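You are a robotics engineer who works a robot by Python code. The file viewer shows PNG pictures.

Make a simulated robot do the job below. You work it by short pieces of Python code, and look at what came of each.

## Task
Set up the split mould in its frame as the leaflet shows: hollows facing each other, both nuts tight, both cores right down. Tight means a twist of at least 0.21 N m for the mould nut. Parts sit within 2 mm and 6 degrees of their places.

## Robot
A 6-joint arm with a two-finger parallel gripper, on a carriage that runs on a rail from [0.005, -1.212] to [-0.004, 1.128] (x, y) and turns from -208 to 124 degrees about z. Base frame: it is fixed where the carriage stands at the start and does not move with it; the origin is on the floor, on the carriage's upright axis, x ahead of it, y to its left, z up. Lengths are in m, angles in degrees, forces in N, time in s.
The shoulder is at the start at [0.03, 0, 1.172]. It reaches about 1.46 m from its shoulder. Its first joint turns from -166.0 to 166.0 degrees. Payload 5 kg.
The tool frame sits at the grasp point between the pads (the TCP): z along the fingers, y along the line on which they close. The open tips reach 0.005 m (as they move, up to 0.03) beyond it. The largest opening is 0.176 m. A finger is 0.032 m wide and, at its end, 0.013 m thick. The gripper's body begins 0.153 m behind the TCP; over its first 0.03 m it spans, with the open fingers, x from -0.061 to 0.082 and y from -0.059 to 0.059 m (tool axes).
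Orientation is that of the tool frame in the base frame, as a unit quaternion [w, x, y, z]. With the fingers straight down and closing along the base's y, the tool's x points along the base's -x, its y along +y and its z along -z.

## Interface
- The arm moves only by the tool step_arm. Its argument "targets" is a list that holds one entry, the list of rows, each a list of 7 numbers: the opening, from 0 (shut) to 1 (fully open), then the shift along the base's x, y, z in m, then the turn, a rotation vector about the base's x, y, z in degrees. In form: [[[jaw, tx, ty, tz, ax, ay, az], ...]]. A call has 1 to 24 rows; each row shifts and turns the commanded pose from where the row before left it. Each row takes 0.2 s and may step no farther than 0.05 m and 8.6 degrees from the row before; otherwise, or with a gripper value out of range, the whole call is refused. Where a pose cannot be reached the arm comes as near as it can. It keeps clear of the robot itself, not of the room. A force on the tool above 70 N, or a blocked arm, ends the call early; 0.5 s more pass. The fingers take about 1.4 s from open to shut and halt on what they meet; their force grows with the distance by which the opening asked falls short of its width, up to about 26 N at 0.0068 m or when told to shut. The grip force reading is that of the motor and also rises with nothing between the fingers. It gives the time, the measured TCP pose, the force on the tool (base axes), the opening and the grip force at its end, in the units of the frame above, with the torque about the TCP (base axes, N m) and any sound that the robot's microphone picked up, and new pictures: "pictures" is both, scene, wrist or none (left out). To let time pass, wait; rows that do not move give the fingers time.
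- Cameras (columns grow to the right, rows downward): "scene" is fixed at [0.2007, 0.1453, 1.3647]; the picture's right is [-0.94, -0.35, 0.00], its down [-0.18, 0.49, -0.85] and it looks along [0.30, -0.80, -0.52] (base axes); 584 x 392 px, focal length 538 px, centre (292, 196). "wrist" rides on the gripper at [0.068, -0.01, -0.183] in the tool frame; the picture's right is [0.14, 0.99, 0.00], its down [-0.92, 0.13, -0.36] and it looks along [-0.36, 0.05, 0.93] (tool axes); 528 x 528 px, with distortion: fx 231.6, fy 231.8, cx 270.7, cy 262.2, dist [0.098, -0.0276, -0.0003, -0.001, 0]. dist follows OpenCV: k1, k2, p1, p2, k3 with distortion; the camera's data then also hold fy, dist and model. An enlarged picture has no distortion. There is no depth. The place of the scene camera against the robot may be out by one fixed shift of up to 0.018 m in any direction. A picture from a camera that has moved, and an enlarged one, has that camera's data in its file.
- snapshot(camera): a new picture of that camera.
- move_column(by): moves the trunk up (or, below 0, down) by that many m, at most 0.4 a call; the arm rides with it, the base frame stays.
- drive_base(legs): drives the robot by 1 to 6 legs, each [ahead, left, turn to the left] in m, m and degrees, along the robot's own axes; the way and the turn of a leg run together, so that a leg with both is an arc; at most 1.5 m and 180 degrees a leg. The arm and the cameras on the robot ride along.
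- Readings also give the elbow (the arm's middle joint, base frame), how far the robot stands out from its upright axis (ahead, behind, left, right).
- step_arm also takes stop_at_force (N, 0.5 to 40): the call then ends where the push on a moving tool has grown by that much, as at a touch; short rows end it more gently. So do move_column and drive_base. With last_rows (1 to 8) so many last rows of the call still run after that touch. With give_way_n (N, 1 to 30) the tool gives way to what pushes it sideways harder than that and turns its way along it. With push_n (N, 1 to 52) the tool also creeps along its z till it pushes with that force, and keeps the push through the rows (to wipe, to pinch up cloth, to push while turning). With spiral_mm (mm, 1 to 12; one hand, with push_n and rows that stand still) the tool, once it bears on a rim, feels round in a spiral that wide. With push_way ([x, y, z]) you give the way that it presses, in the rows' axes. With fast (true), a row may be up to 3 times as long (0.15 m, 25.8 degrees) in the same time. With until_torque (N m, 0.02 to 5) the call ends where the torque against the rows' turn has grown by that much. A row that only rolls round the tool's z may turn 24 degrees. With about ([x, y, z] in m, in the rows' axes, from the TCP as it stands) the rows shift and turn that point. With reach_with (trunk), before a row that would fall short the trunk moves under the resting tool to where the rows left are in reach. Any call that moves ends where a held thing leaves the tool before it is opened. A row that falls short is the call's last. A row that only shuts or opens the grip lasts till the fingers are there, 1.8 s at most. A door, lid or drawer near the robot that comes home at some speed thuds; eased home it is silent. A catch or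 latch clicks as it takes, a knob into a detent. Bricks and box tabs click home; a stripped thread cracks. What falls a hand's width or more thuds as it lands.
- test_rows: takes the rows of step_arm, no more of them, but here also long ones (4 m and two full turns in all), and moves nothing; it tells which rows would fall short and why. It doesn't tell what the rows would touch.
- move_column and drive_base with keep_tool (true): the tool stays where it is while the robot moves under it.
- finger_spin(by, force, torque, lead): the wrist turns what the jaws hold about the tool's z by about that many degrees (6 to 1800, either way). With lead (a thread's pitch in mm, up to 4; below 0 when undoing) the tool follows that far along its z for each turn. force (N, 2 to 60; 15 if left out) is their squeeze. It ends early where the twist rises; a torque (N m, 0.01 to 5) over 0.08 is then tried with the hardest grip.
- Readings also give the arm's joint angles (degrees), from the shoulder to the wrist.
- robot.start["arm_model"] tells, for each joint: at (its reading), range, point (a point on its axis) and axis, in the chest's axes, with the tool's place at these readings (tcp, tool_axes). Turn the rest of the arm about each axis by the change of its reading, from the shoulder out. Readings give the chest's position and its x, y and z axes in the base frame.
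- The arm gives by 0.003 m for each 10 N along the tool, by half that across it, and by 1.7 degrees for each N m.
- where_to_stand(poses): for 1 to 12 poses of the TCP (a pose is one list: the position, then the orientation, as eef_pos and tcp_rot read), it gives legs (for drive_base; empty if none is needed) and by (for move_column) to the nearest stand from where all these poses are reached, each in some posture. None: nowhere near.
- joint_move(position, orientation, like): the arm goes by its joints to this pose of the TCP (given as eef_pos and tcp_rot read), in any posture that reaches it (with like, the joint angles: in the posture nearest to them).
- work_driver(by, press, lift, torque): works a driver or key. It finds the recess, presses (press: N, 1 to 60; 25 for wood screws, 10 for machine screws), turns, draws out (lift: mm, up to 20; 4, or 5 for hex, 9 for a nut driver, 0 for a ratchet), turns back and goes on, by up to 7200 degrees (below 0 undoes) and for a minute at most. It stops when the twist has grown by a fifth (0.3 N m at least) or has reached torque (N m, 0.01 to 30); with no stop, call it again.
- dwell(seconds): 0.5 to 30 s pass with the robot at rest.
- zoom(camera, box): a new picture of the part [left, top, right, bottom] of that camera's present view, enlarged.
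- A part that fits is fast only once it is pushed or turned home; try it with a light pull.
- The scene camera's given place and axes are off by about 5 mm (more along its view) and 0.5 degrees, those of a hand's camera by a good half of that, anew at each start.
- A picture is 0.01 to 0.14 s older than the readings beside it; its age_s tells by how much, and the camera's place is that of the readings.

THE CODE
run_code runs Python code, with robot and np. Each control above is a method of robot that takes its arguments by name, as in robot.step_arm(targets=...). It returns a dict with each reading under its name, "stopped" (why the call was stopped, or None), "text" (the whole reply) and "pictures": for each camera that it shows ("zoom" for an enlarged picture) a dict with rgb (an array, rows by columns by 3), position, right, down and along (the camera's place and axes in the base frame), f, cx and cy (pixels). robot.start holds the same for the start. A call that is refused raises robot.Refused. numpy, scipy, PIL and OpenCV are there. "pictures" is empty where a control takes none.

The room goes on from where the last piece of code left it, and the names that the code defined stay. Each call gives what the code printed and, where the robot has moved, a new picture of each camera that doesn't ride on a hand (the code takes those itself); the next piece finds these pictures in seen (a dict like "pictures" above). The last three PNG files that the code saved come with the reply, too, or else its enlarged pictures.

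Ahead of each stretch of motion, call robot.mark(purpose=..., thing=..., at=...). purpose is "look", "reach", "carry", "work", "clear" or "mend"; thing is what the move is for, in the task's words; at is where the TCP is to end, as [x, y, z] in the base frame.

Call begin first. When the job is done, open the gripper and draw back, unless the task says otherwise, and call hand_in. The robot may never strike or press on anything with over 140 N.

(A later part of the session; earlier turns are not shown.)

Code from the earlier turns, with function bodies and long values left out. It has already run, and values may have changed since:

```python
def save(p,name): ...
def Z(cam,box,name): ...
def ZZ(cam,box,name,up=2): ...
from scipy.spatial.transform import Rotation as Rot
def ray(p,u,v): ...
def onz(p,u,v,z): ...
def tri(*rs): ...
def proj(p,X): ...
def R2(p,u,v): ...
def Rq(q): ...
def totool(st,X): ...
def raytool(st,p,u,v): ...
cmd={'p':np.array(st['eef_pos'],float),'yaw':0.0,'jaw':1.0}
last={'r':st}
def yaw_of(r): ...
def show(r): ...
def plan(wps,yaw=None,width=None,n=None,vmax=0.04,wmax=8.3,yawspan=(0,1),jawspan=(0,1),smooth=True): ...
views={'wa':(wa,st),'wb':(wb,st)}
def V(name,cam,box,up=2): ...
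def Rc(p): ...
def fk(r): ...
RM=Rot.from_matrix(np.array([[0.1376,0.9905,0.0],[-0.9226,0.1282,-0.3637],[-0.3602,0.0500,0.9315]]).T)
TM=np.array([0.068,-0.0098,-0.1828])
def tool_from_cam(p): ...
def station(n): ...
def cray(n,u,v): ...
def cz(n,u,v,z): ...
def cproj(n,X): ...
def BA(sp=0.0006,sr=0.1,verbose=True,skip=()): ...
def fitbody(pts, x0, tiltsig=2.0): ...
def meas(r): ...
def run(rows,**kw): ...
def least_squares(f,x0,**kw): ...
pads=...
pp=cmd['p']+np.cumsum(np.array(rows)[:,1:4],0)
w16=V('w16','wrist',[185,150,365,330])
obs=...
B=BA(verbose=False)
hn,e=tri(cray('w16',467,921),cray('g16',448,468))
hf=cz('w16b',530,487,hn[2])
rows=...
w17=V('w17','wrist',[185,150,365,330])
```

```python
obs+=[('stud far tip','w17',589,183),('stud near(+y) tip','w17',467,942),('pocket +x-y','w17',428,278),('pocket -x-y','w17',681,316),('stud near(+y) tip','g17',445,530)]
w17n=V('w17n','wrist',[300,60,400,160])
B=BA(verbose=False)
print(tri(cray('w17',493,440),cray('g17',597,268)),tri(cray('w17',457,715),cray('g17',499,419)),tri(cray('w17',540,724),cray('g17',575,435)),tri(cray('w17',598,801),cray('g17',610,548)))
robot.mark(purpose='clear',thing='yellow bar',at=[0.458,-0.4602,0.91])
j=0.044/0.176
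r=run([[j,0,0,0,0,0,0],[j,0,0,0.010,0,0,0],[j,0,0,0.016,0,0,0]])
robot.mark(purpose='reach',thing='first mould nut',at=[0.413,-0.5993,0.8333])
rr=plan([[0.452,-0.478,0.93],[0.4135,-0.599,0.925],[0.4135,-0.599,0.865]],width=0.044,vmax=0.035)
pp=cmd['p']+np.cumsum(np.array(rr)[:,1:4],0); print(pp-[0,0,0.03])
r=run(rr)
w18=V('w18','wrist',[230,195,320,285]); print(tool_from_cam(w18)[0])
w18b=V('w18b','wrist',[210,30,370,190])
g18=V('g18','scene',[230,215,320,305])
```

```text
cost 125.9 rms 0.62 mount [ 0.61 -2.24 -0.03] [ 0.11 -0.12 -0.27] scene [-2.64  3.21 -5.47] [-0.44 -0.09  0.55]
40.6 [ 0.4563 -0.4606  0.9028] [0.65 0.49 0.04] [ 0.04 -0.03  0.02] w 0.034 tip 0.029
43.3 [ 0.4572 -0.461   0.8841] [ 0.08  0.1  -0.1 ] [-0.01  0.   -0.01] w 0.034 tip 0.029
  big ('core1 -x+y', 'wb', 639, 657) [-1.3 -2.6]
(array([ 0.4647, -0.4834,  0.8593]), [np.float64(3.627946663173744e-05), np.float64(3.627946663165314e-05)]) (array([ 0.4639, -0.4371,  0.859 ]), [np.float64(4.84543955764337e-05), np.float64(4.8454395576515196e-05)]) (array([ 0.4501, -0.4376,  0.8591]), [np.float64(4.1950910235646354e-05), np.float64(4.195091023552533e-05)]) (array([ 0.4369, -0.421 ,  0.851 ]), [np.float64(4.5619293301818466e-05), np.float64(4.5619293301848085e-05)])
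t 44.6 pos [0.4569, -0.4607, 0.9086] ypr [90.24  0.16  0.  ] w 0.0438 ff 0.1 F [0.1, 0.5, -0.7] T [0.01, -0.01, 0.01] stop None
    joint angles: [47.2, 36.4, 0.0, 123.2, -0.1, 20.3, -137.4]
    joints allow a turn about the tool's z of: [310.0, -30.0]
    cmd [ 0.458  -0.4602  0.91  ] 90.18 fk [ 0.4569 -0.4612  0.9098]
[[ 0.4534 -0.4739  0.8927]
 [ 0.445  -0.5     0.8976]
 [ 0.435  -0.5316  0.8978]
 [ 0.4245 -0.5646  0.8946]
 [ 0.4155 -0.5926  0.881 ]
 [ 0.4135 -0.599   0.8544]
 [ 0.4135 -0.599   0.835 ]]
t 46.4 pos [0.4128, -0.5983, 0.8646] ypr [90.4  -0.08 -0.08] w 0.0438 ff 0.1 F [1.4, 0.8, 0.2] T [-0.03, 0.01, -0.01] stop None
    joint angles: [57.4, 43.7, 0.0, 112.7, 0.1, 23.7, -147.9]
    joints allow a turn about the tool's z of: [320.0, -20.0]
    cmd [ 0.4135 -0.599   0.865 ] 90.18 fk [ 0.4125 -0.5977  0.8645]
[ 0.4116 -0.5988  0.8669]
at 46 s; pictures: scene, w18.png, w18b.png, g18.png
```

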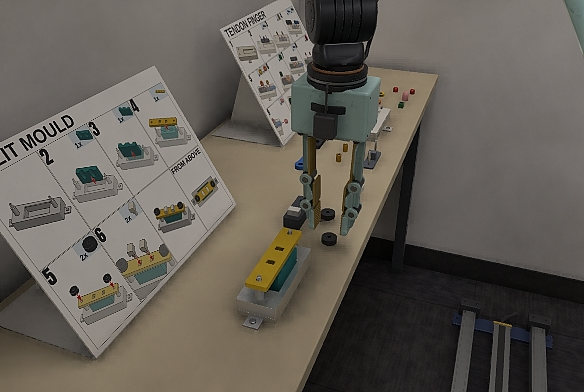

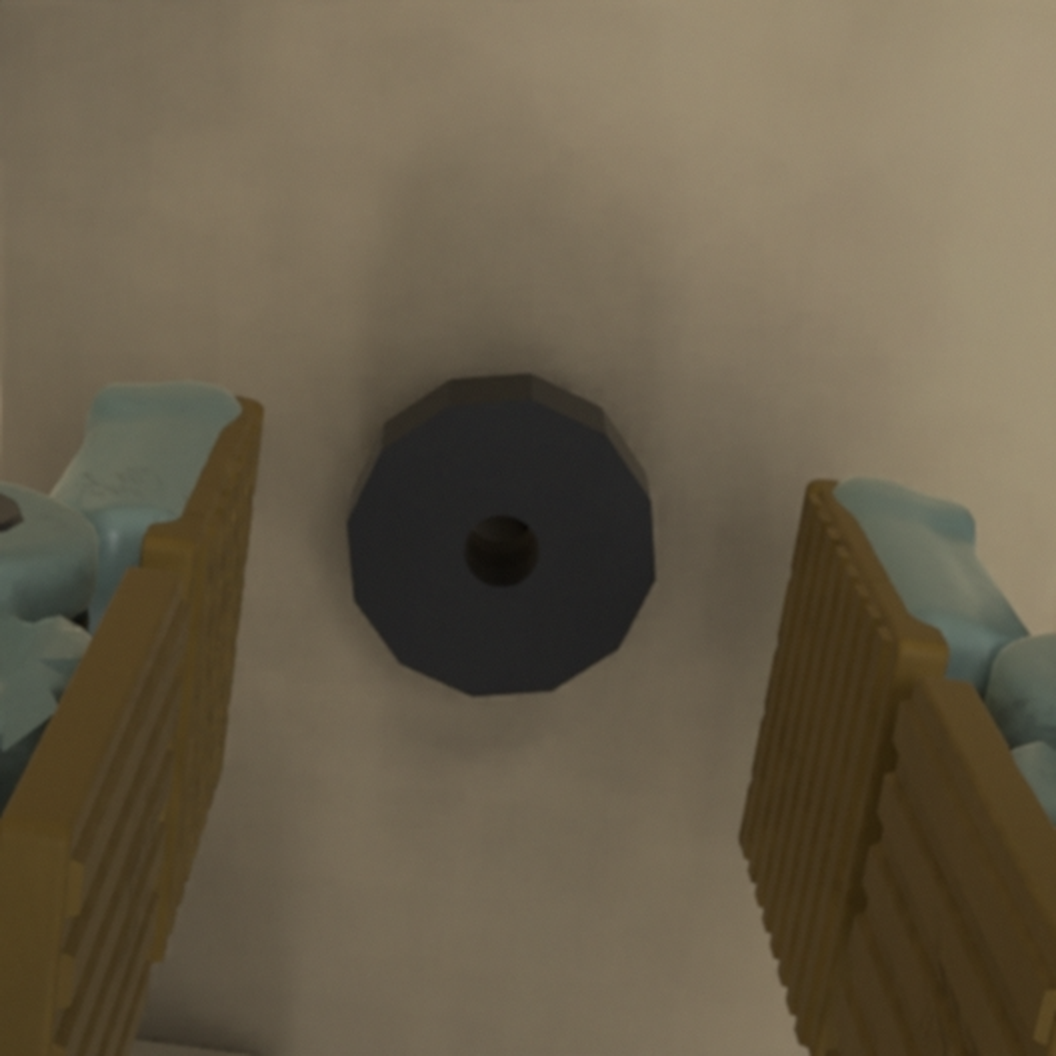

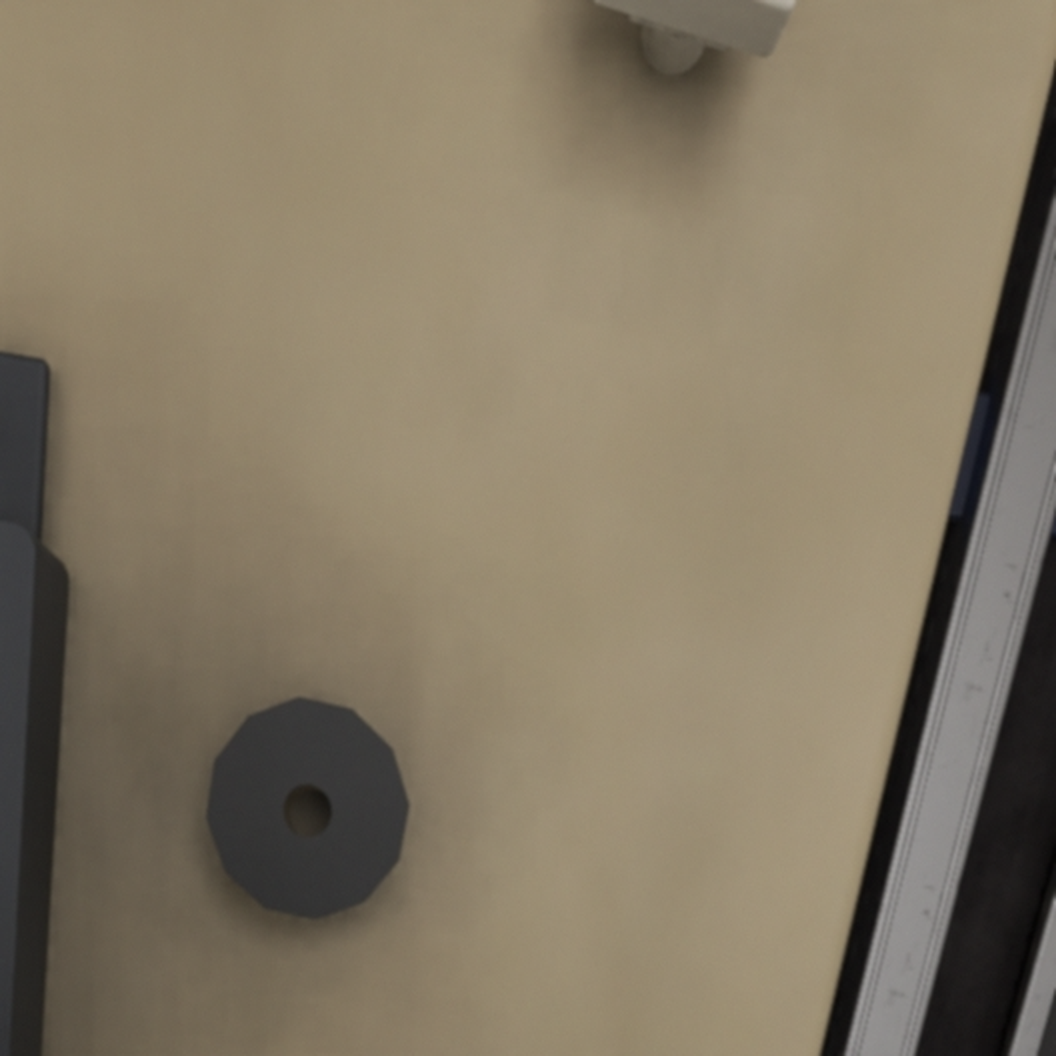

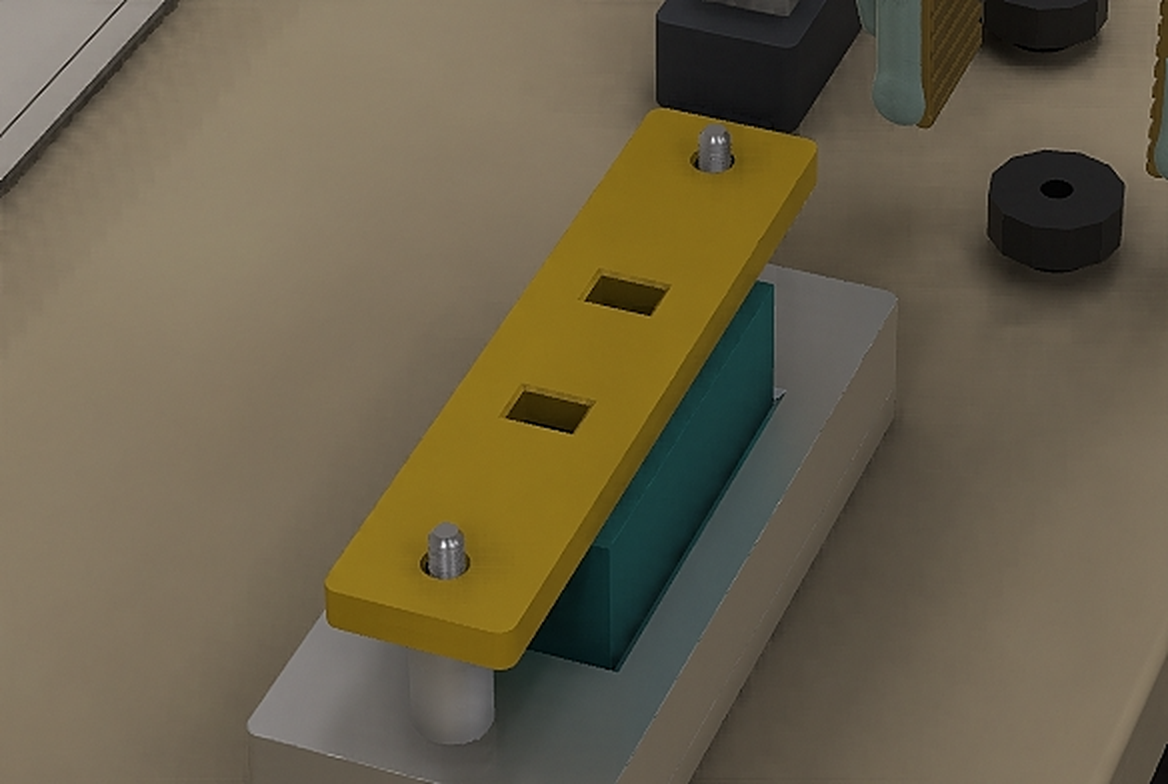

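```python
obs+=[('nut1 hole','w18',502,551),('nut2 hole','w18b',307,811),('nut1 hole','g18',1056,189),('stud far tip','g18',714,131)]
pads+=[('w18',-1,1,264,402),('w18',1,1,809,479),('w18',1,-1,739,840),('g18',-1,-1,929,128),('g18',1,-1,1147,175)]
w18c=V('w18c','wrist',[265,0,355,90])
B=BA(verbose=False)
n1=B['X']['nut1 hole'];n2=B['X']['nut2 hole'];print(n1,n2,B['X']['stud far tip'],B['X']['stud near(+y) tip'])
def flats(view,pts,c):
    Q=np.array([cz(view,u,v,c[2]) for u,v in pts])-c
    a=np.degrees(np.arctan2(Q[:,1],Q[:,0])); print(np.hypot(Q[:,0],Q[:,1]), a%30)
    return (np.degrees(np.angle(np.exp(1j*np.radians(a*12)).mean()))/12+15)%30
f1=flats('w18',[(347,526),(354,598),(399,662),(473,696),(552,690),(619,648),(656,578),(650,502)],n1)
f2=flats('w18b',[(300,697),(353,709),(393,749),(410,805),(399,861),(363,904),(315,919),(262,907),(206,815),(214,760),(249,715)],n2)
print(f1,f2)
```

```text
cost 132.0 rms 0.62 mount [ 0.68 -2.2  -0.01] [ 0.12 -0.13 -0.26] scene [-2.44  3.42 -5.19] [-0.46 -0.05  0.56]
43.3 [ 0.4572 -0.4609  0.8842] [ 0.07  0.17 -0.06] [-0.01  0.   -0.01] w 0.034 tip 0.029
46.4 [ 0.4122 -0.5987  0.8649] [-0.06 -0.48 -0.46] [-0.01  0.   -0.02] w 0.0438 tip 0.0304
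  big ('core1 -x+y', 'wb', 639, 657) [-1.3 -2.6]
[ 0.4128 -0.5991  0.8142] [ 0.4395 -0.6747  0.8143] [ 0.457  -0.5223  0.8665] [ 0.4567 -0.3986  0.8659]
[0.0139 0.0139 0.014  0.0139 0.0139 0.014  0.014  0.0138] [29.2225 27.0325 27.0533 27.9208 27.8196 27.8427 28.1646 27.4778]
[0.0139 0.014  0.014  0.0141 0.0141 0.0141 0.0139 0.014  0.014  0.014
 0.014 ] [11.4211 11.5046 11.6268 11.4569 11.5627 10.6489 11.6064 10.2648 10.7817
 11.9067 11.4061]
12.815036663977386 26.290464686050235
at 46 s; pictures: w18c.png
```

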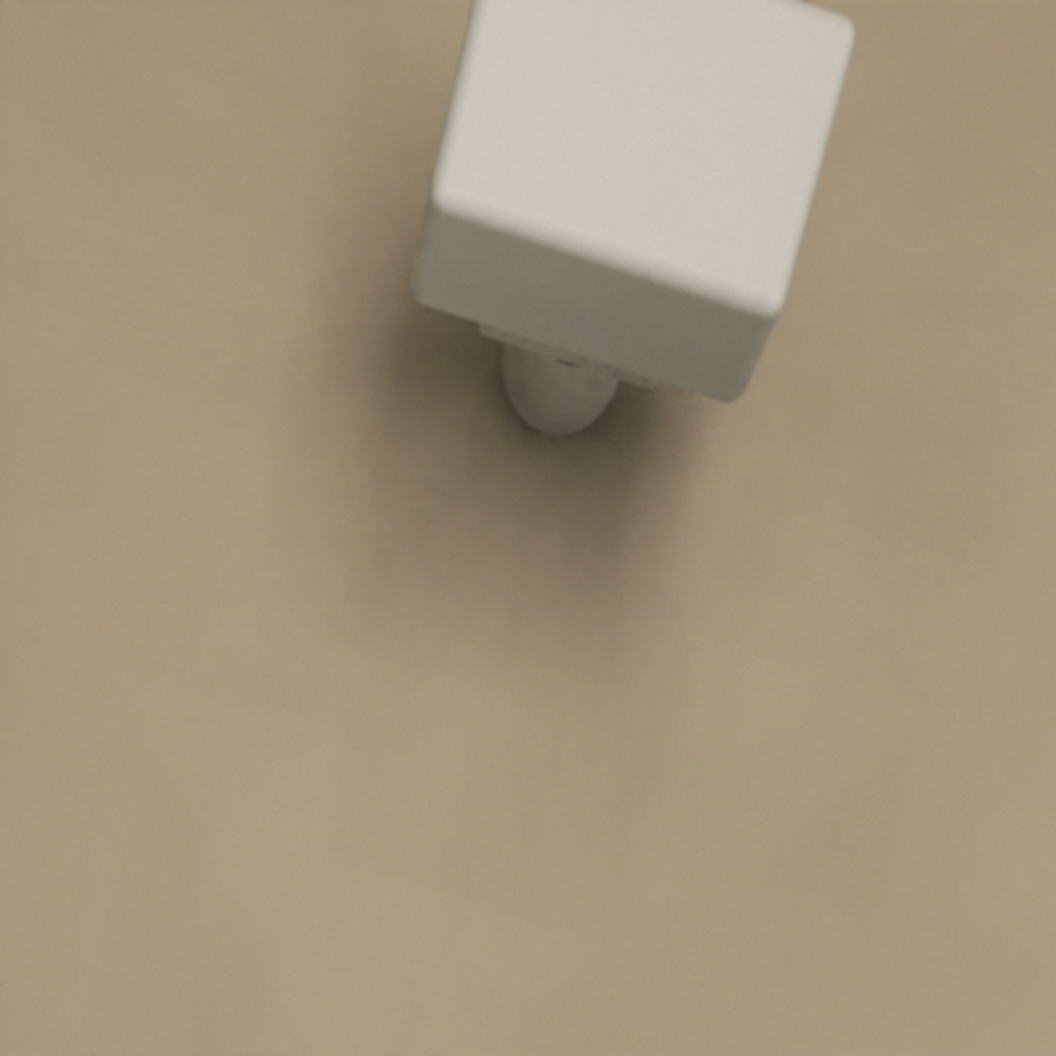

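```python
rows=plan([[n1[0]+0.0008,n1[1]+0.0002,0.8335]],yaw=102.8,width=0.033,vmax=0.012)
r=run(rows)
w19=V('w19','wrist',[230,205,320,295]); print(tool_from_cam(w19)[0])
def toolray(n,u,v):
    p=views[n][0]; dm=B['dm']; M=(Rot.from_rotvec(dm[3:])*RM).as_matrix(); d=M@np.array([(u/2-p['cx'])/p['f'],(v/2-p['cy'])/p['f'],1]); return TM+dm[:3],d
def tz(n,u,v,z):
    o,d=toolray(n,u,v); return o+d*(z-o[2])/d[2]
def tproj(n,X):
    p=views[n][0]; dm=B['dm']; M=(Rot.from_rotvec(dm[3:])*RM).as_matrix(); c=(np.atleast_2d(X)-TM-dm[:3])@M; return 2*np.stack([p['cx']+p['f']*c[:,0]/c[:,2],p['cy']+p['f']*c[:,1]/c[:,2]],1)
print(tproj('w19',[0,0,0.8335-0.8142]))
```

```text
t 47.7 pos [0.4127, -0.5988, 0.8331] ypr [102.82   0.25  -0.05] w 0.0324 ff 0.1 F [0.4, 0.6, 0.1] T [0.02, -0.02, -0.01] stop None
    joint angles: [57.4, 46.1, 0.0, 112.9, -0.3, 20.8, -160.0]
    joints allow a turn about the tool's z of: [330.0, -10.0]
    cmd [ 0.4136 -0.5989  0.8335] 102.8 fk [ 0.4125 -0.5993  0.8339]
[ 0.4125 -0.5997  0.835 ]
[[511.1612 555.2605]]
at 48 s; pictures: scene, w19.png
```

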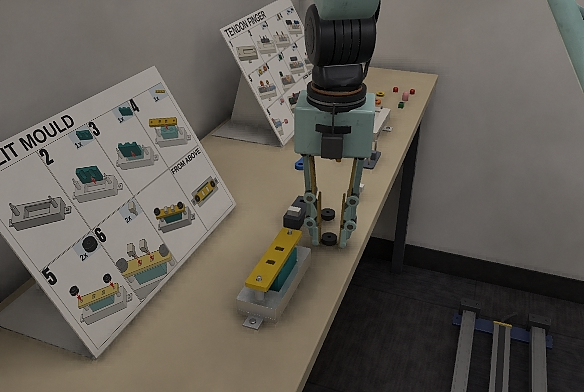

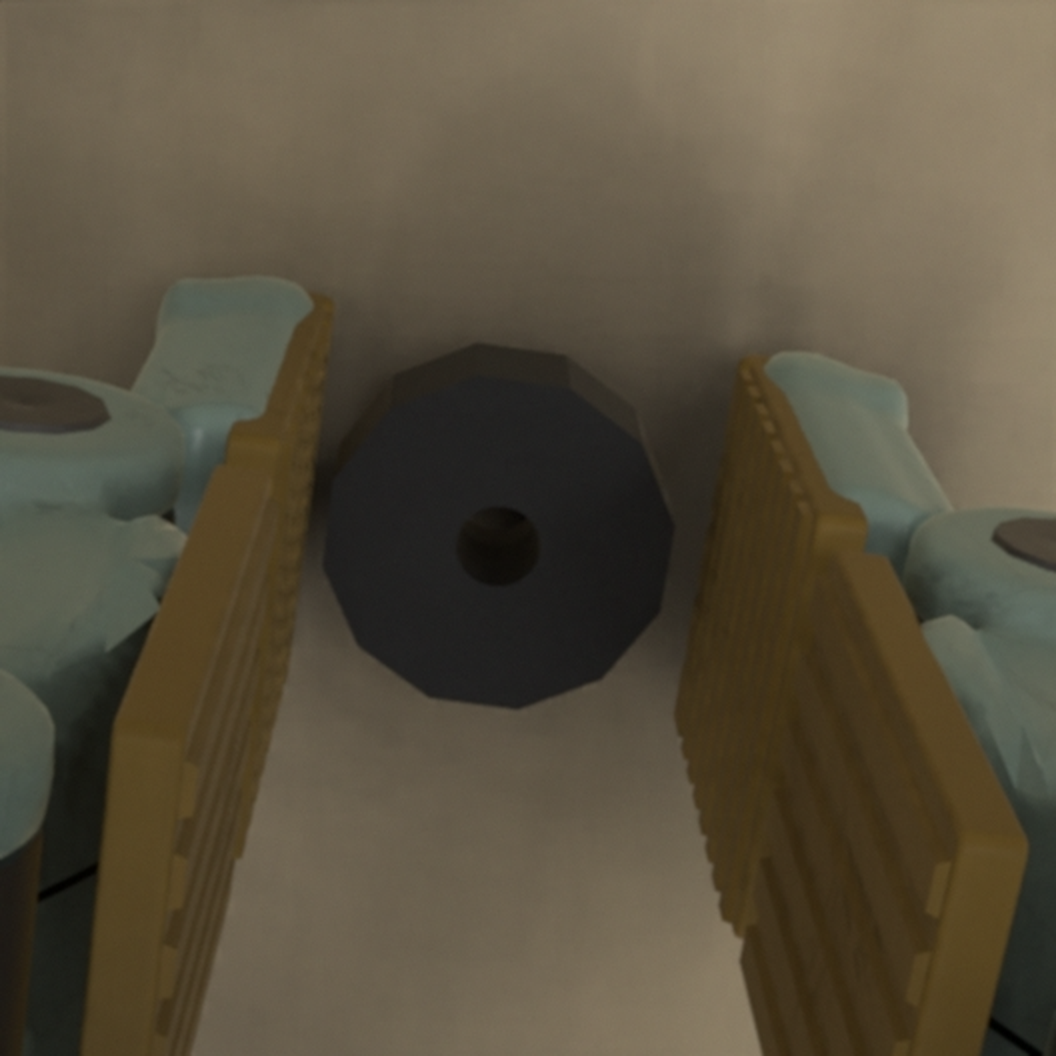

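```python
e=tz('w19',498,546,0.0193); print(e)
dlt=Rq(r['tcp_rot']).apply([e[0],e[1]*0.5,0])
r=run([[0.029/0.176,dlt[0],dlt[1],0,0,0,0],[0,0,0,0,0,0,0]])
w20=V('w20','wrist',[230,205,320,295]); print(tool_from_cam(w20)[0])
assert 0.025<r['gripper_width']<0.029
sN=B['X']['stud near(+y) tip'];sF=B['X']['stud far tip']
robot.mark(purpose='carry',thing='first mould nut',at=[sN[0],sN[1],0.900])
rows=plan([[0.415,-0.597,0.935],[sN[0]+0.0008,sN[1]+0.0003,0.94],[sN[0]+0.0008,sN[1]+0.0003,0.9065]],vmax=0.035)
pp=cmd['p']+np.cumsum(np.array(rows)[:,1:4],0); print(pp-[0,0,0.035])
r=run(rows)
w21=V('w21','wrist',[230,205,320,295]); print(tool_from_cam(w21)[0])
w21b=V('w21b','wrist',[190,110,380,300])
g21=V('g21','scene',[225,235,315,305])
```

```text
[ 0.0006 -0.0011  0.0193]
t 48.5 pos [0.4139, -0.6005, 0.833] ypr [102.82   0.25  -0.05] w 0.0277 ff 25.6 F [0.3, 0.2, 0.4] T [0.01, 0.02, 0.01] stop None
    joint angles: [57.3, 46.2, 0.0, 112.7, -0.3, 21.0, -159.9]
    joints allow a turn about the tool's z of: [330.0, -10.0]
    cmd [ 0.4143 -0.5993  0.8335] 102.8 fk [ 0.4139 -0.5992  0.8334]
[ 0.4148 -0.6002  0.8348]
[[ 0.4144 -0.599   0.8156]
 [ 0.4146 -0.5984  0.8388]
 [ 0.4158 -0.5928  0.8659]
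 [ 0.4203 -0.5723  0.888 ]
 [ 0.4269 -0.5414  0.8982]
 [ 0.4339 -0.5085  0.9022]
 [ 0.4409 -0.4759  0.9028]
 [ 0.4475 -0.4453  0.9023]
 [ 0.4533 -0.4182  0.8995]
 [ 0.4573 -0.3996  0.8883]
 [ 0.4575 -0.3983  0.8715]]
t 51.2 pos [0.4579, -0.3996, 0.9067] ypr [102.82   0.16   0.02] w 0.0277 ff 25.0 F [0.0, 0.2, -0.7] T [-0.01, -0.03, -0.02] stop None
    joint angles: [43.0, 35.0, 0.0, 128.8, -0.4, 16.0, -145.4]
    joints allow a turn about the tool's z of: [320.0, -20.0]
    cmd [ 0.4575 -0.3983  0.9065] 102.8 fk [ 0.4572 -0.3993  0.906 ]
[ 0.4575 -0.4002  0.9065]
at 51 s; pictures: scene, w21.png, w21b.png, g21.png
```

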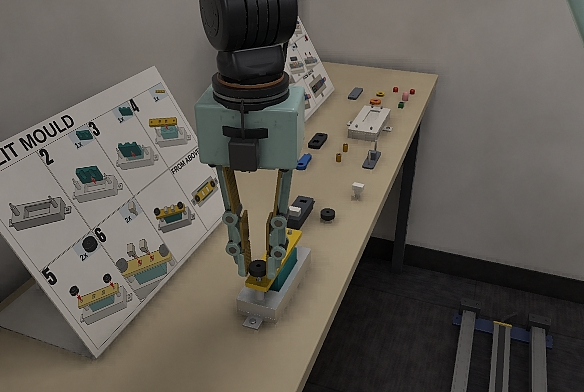

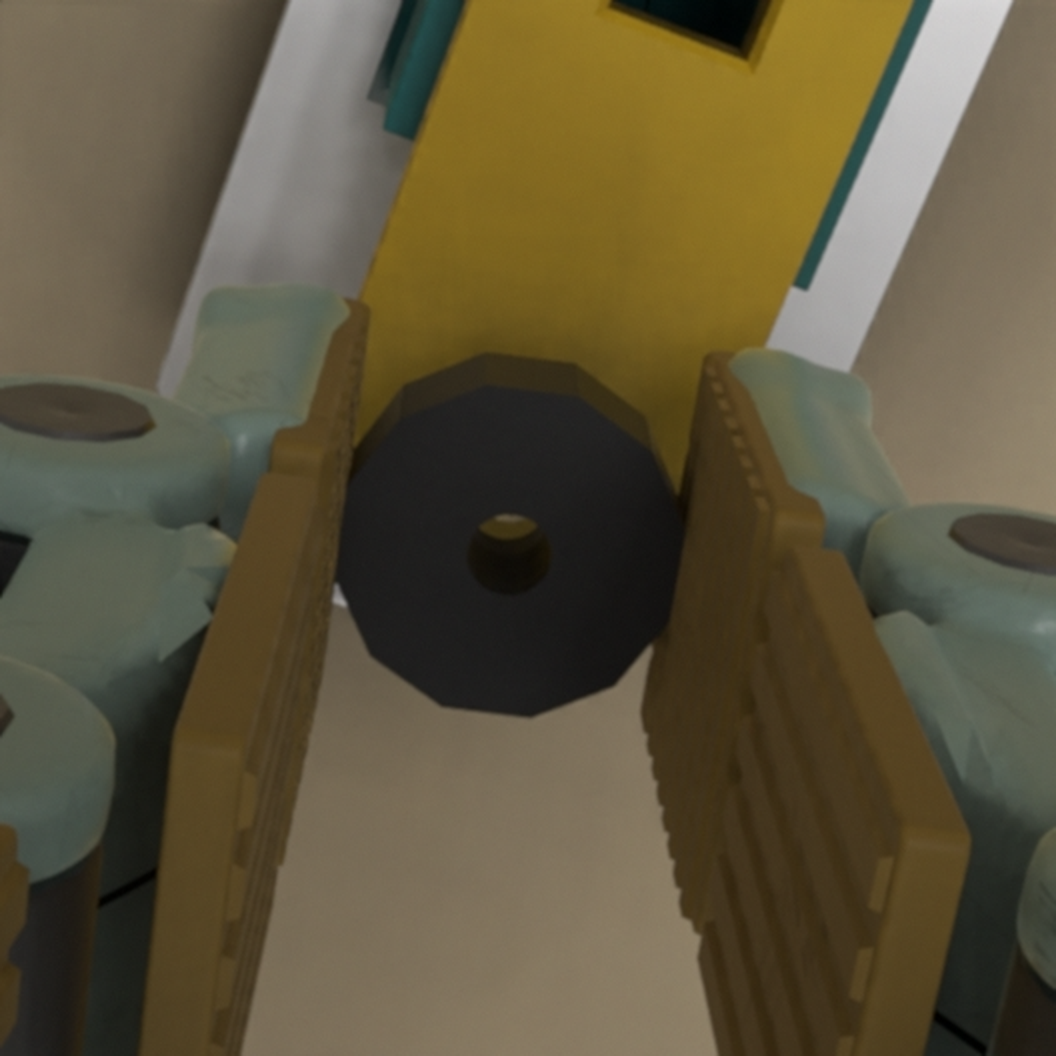

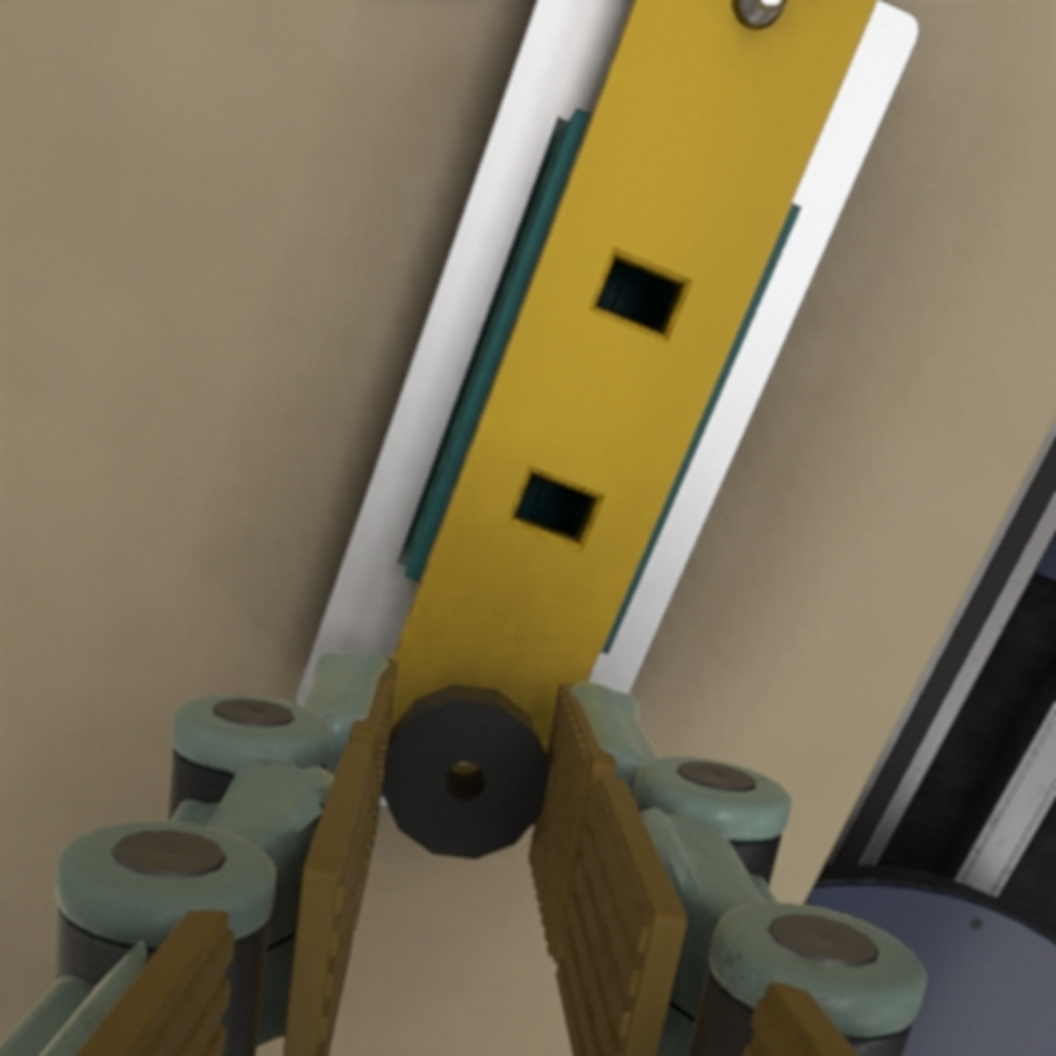

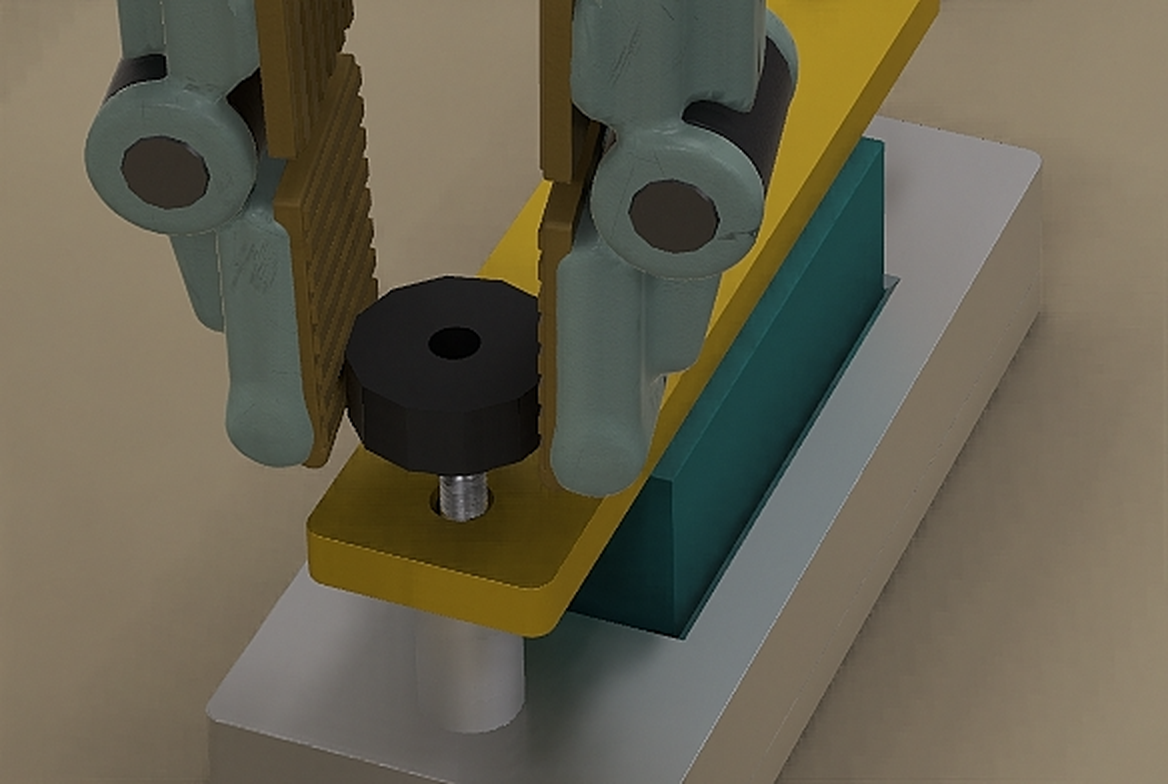

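```python
obs+=[('H1 +x+y','w21',384,129),('pocket +x+y','w21',367,99),('H2 -x+y','w21',807,291),('H2 -x+y','g21',670,480),('H2 -x+y','w17',598,801),('H1 +x-y','w21b',577,109),('pocket +x-y','w21b',558,116),('H2 -x-y','w21b',802,207),('H2 -x-y','g21',884,141),
('S a','w21b',614,246),('S b','w21b',694,280),('S c','w21b',668,341),('S d','w21b',591,309),('S a','g18',597,268),('S b','g18',673,282),('S c','g18',654,317),('S d','g18',578,302),
('N a','w21b',529,465),('N b','w21b',606,495),('N c','w21b',583,549),('N d','w21b',510,519),('N a','g18',520,384),('N b','g18',597,399),('N c','g18',575,435),('N d','g18',499,419)]
B=BA(verbose=False)
x,e=tri(cray('w21',510,554),cray('g21',455,342)); print(x,e,B['X']['stud near(+y) tip'],B['X']['post near top'],tz('w21',510,554,0.0193))
for s_ in 'SN': 
    Q=np.array([B['X'][s_+' '+k] for k in 'abcd']); print(Q,Q.mean(0))
```

```text
cost 143.2 rms 0.61 mount [ 0.77 -2.3  -0.02] [ 0.09 -0.16 -0.26] scene [-2.97  3.16 -5.01] [-0.43 -0.11  0.56]
48.5 [ 0.4142 -0.6     0.8337] [ 0. -0. -0.] [-0. -0. -0.] w 0.0277 tip 0.029
51.2 [ 0.4573 -0.3994  0.906 ] [-0.27  0.26 -0.45] [ 0.01  0.03 -0.  ] w 0.0277 tip 0.029
  big ('core1 -x+y', 'wb', 639, 657) [-1.3 -2.6]
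[ 0.4572 -0.3989  0.8848] [np.float64(2.1887655659995978e-05), np.float64(2.1887655659994053e-05)] [ 0.4568 -0.3986  0.8661] [ 0.4566 -0.3984  0.8513] [ 0.0001 -0.0001  0.0193]
[[ 0.4645 -0.4835  0.8597]
 [ 0.4502 -0.4836  0.8602]
 [ 0.4501 -0.4738  0.8593]
 [ 0.4641 -0.4737  0.8591]] [ 0.4572 -0.4787  0.8596]
[[ 0.4643 -0.4474  0.8595]
 [ 0.45   -0.4476  0.86  ]
 [ 0.4501 -0.4378  0.8593]
 [ 0.464  -0.4378  0.8589]] [ 0.4571 -0.4426  0.8594]
at 51 s; pictures: none, as the robot has not moved
```

```python
rows=[[0,-0.0005,0.0005,-0.0015,0,0,0],[0,0,0,-0.0015,0,0,0]]+[[0,0,0,-0.001,0,0,0]]*10
r=run(rows,stop_at_force=4)
w22=V('w22','wrist',[230,205,320,295]); print(tool_from_cam(w22)[0])
g22=V('g22','scene',[225,235,315,305])
```

```text
t 53.0 pos [0.4566, -0.3983, 0.9005] ypr [102.82   0.25  -0.05] w 0.0277 ff 25.5 F [1.2, -1.5, 0.1] T [-0.06, 0.0, 0.02] stop stopped in row 6: the force on the tool changed by as much as was asked; the commanded pose now lies on the row's line, as far along as the tool got
    joint angles: [43.0, 35.6, 0.0, 129.0, -0.5, 15.2, -145.3]
    joints allow a turn about the tool's z of: [320.0, -20.0]
    stopped in row 6: the force on the tool changed by as much as was asked; the commanded pose now lies on the row's line, as far along as the tool got
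    cmd [ 0.457  -0.3978  0.8999] 102.8 fk [ 0.4567 -0.3988  0.8993]
[ 0.458  -0.3993  0.9012]
at 53 s; pictures: scene, w22.png, g22.png
```

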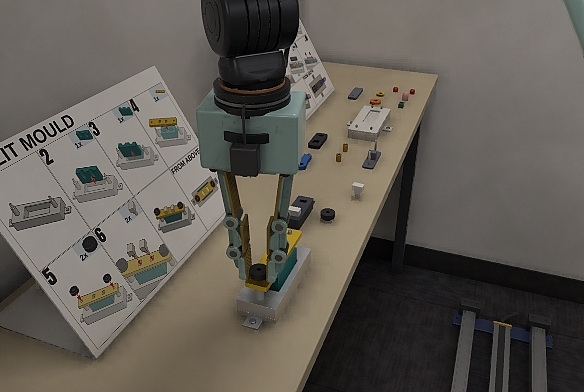

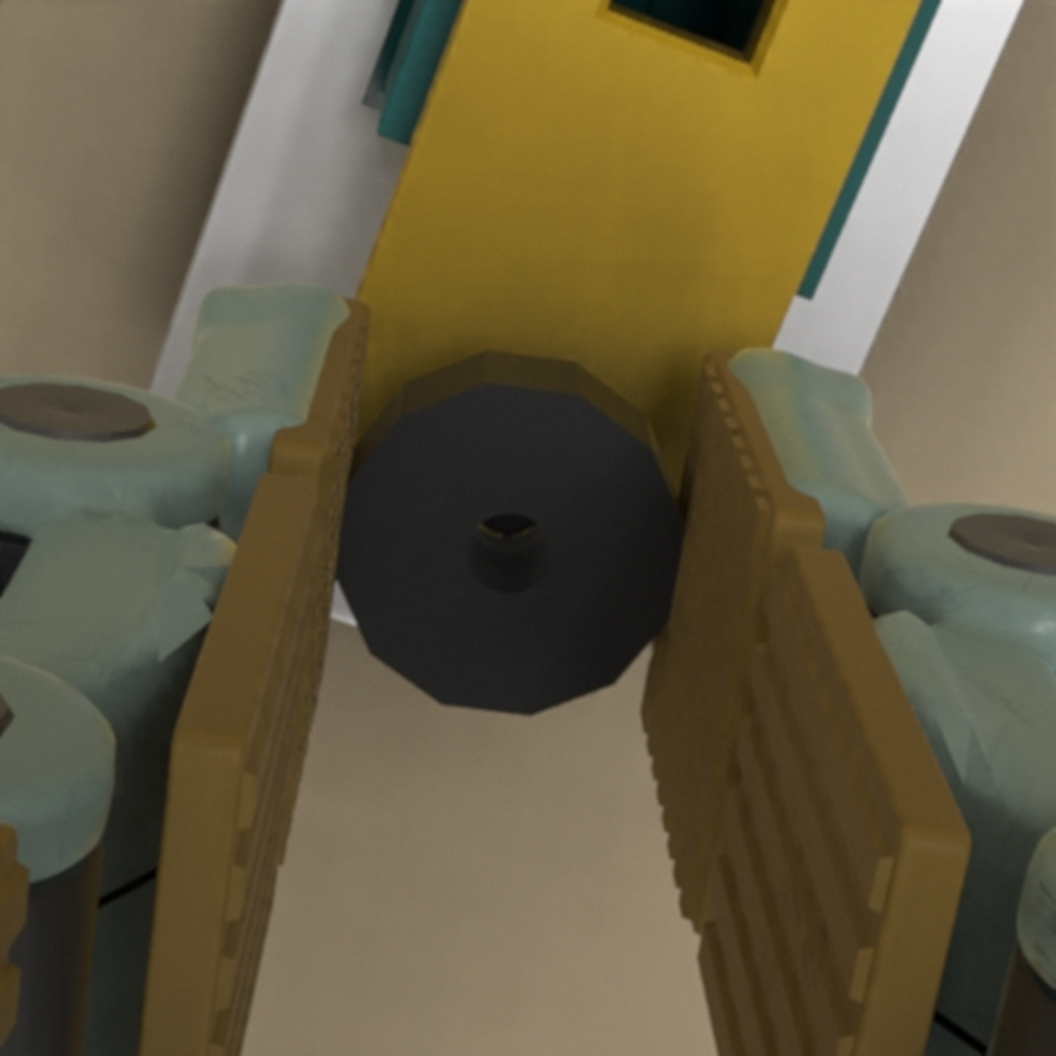

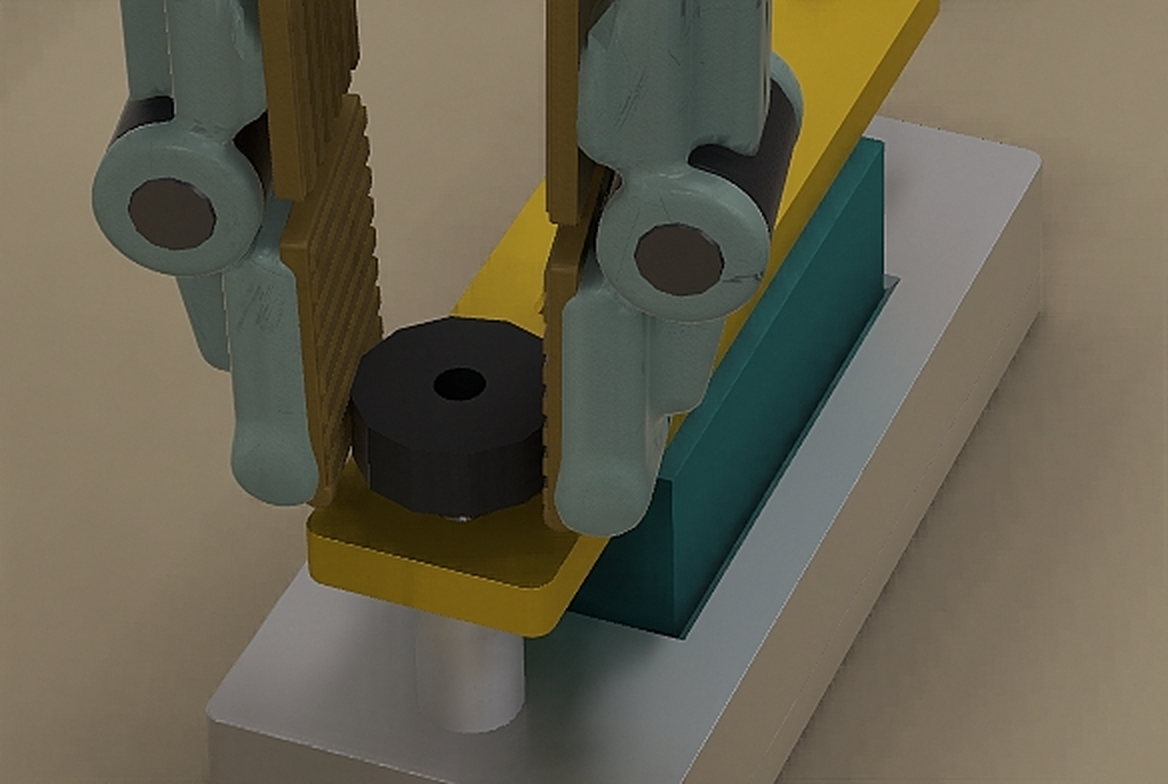

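```python
robot.mark(purpose='work',thing='first mould nut',at=[sN[0],sN[1],0.895])
r=robot.finger_spin(by=360,force=12,torque=0.28,lead=1.0); last['r']=r; show(r); print(fk(r))
w23=V('w23','wrist',[230,205,320,295]); print(tool_from_cam(w23)[0])
g23=V('g23','scene',[225,235,315,305])
```

```text
t 65.9 pos [0.457, -0.399, 0.8978] ypr [-77.66  -0.07  -0.09] w 0.0416 ff 0.1 F [0.2, -0.6, -0.1] T [0.0, -0.02, -0.03] stop None
    mean force: [-0.08, 0.33, 0.06]
    joint angles: [42.9, 35.7, 0.0, 129.0, -0.4, 15.2, 35.0]
    fingers rolled: 360.0
    strokes: 3
(array([ 0.4571, -0.3976,  0.8983]), array([-77.5141,  -0.1475,  -0.0271]))
[ 0.4579 -0.3985  0.898 ]
at 66 s; pictures: scene, w23.png, g23.png
```

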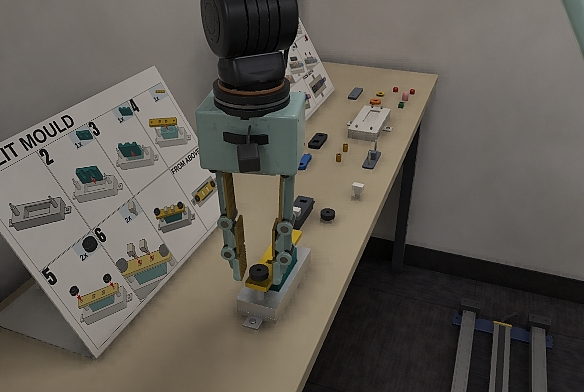

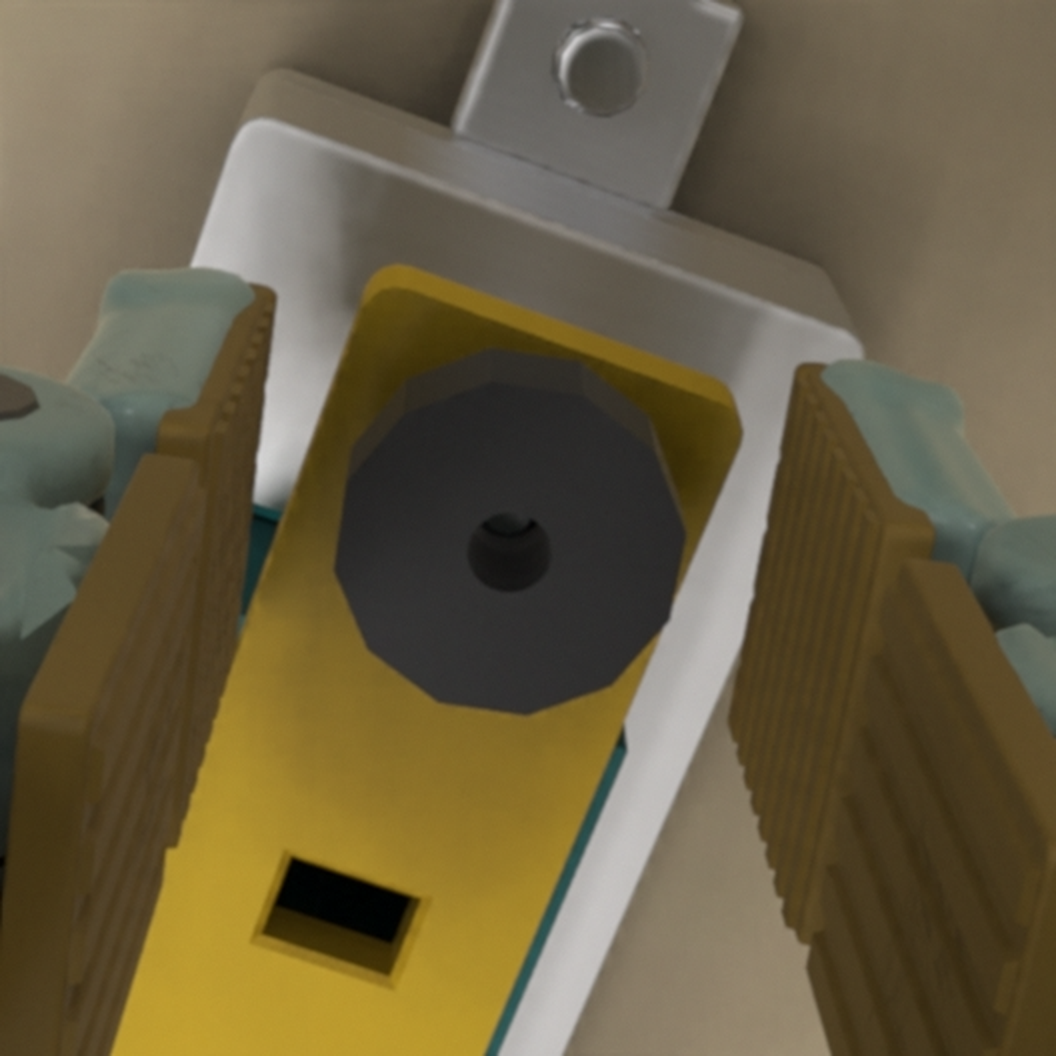

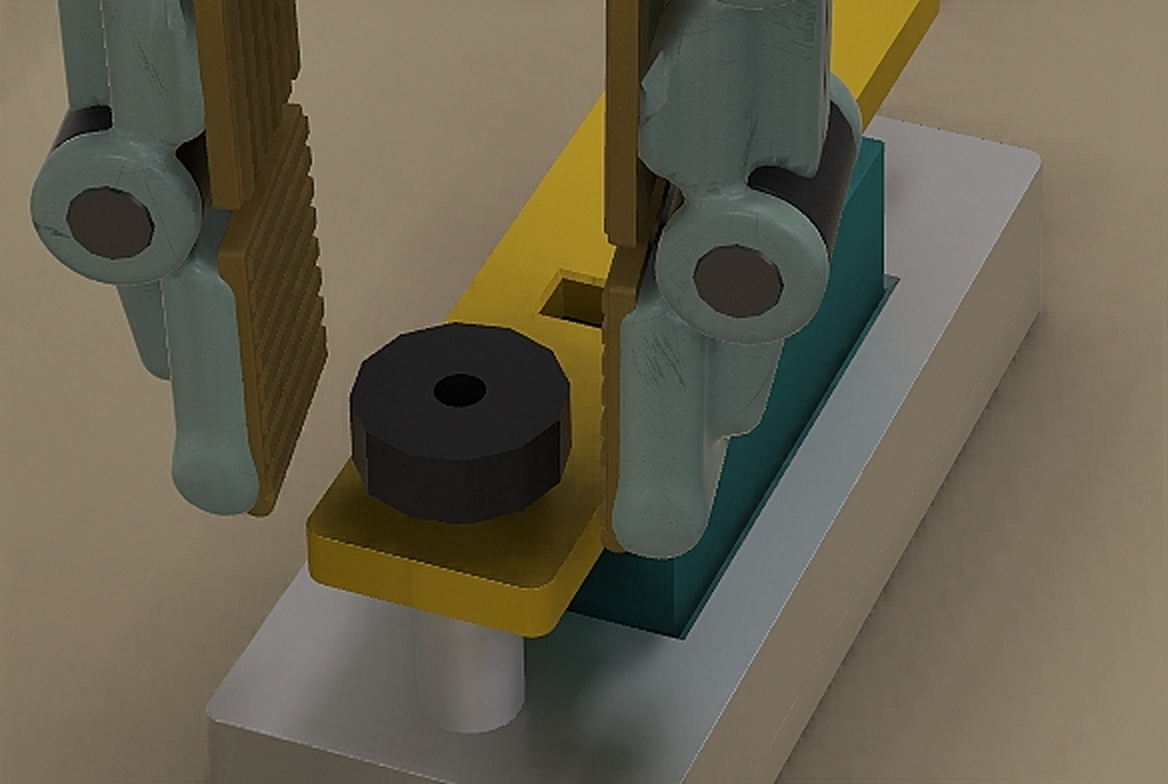

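```python
r=robot.finger_spin(by=1800,force=12,torque=0.28,lead=1.0); last['r']=r; show(r); print(fk(r))
w24=V('w24','wrist',[230,205,320,295]); print(tool_from_cam(w24)[0])
g24=V('g24','scene',[225,235,315,305])
```

```text
t 119.6 pos [0.4559, -0.3973, 0.8945] ypr [-33.1    0.5    0.09] w 0.0418 ff 0.0 F [-0.9, 0.0, 0.6] T [0.0, -0.02, 0.01] stop the twist at the wrist rose to the torque asked for
    mean force: [0.09, 0.73, 0.01]
    joint angles: [43.0, 36.2, 0.0, 128.7, 0.0, 15.5, -9.9]
    fingers rolled: 1090.0
    strokes: 9
    stopped: the twist at the wrist rose to the torque asked for
(array([ 0.4567, -0.3978,  0.8941]), array([-33.0998,   0.3888,   0.0666]))
[ 0.4566 -0.398   0.8948]
at 120 s; pictures: scene, w24.png, g24.png
```

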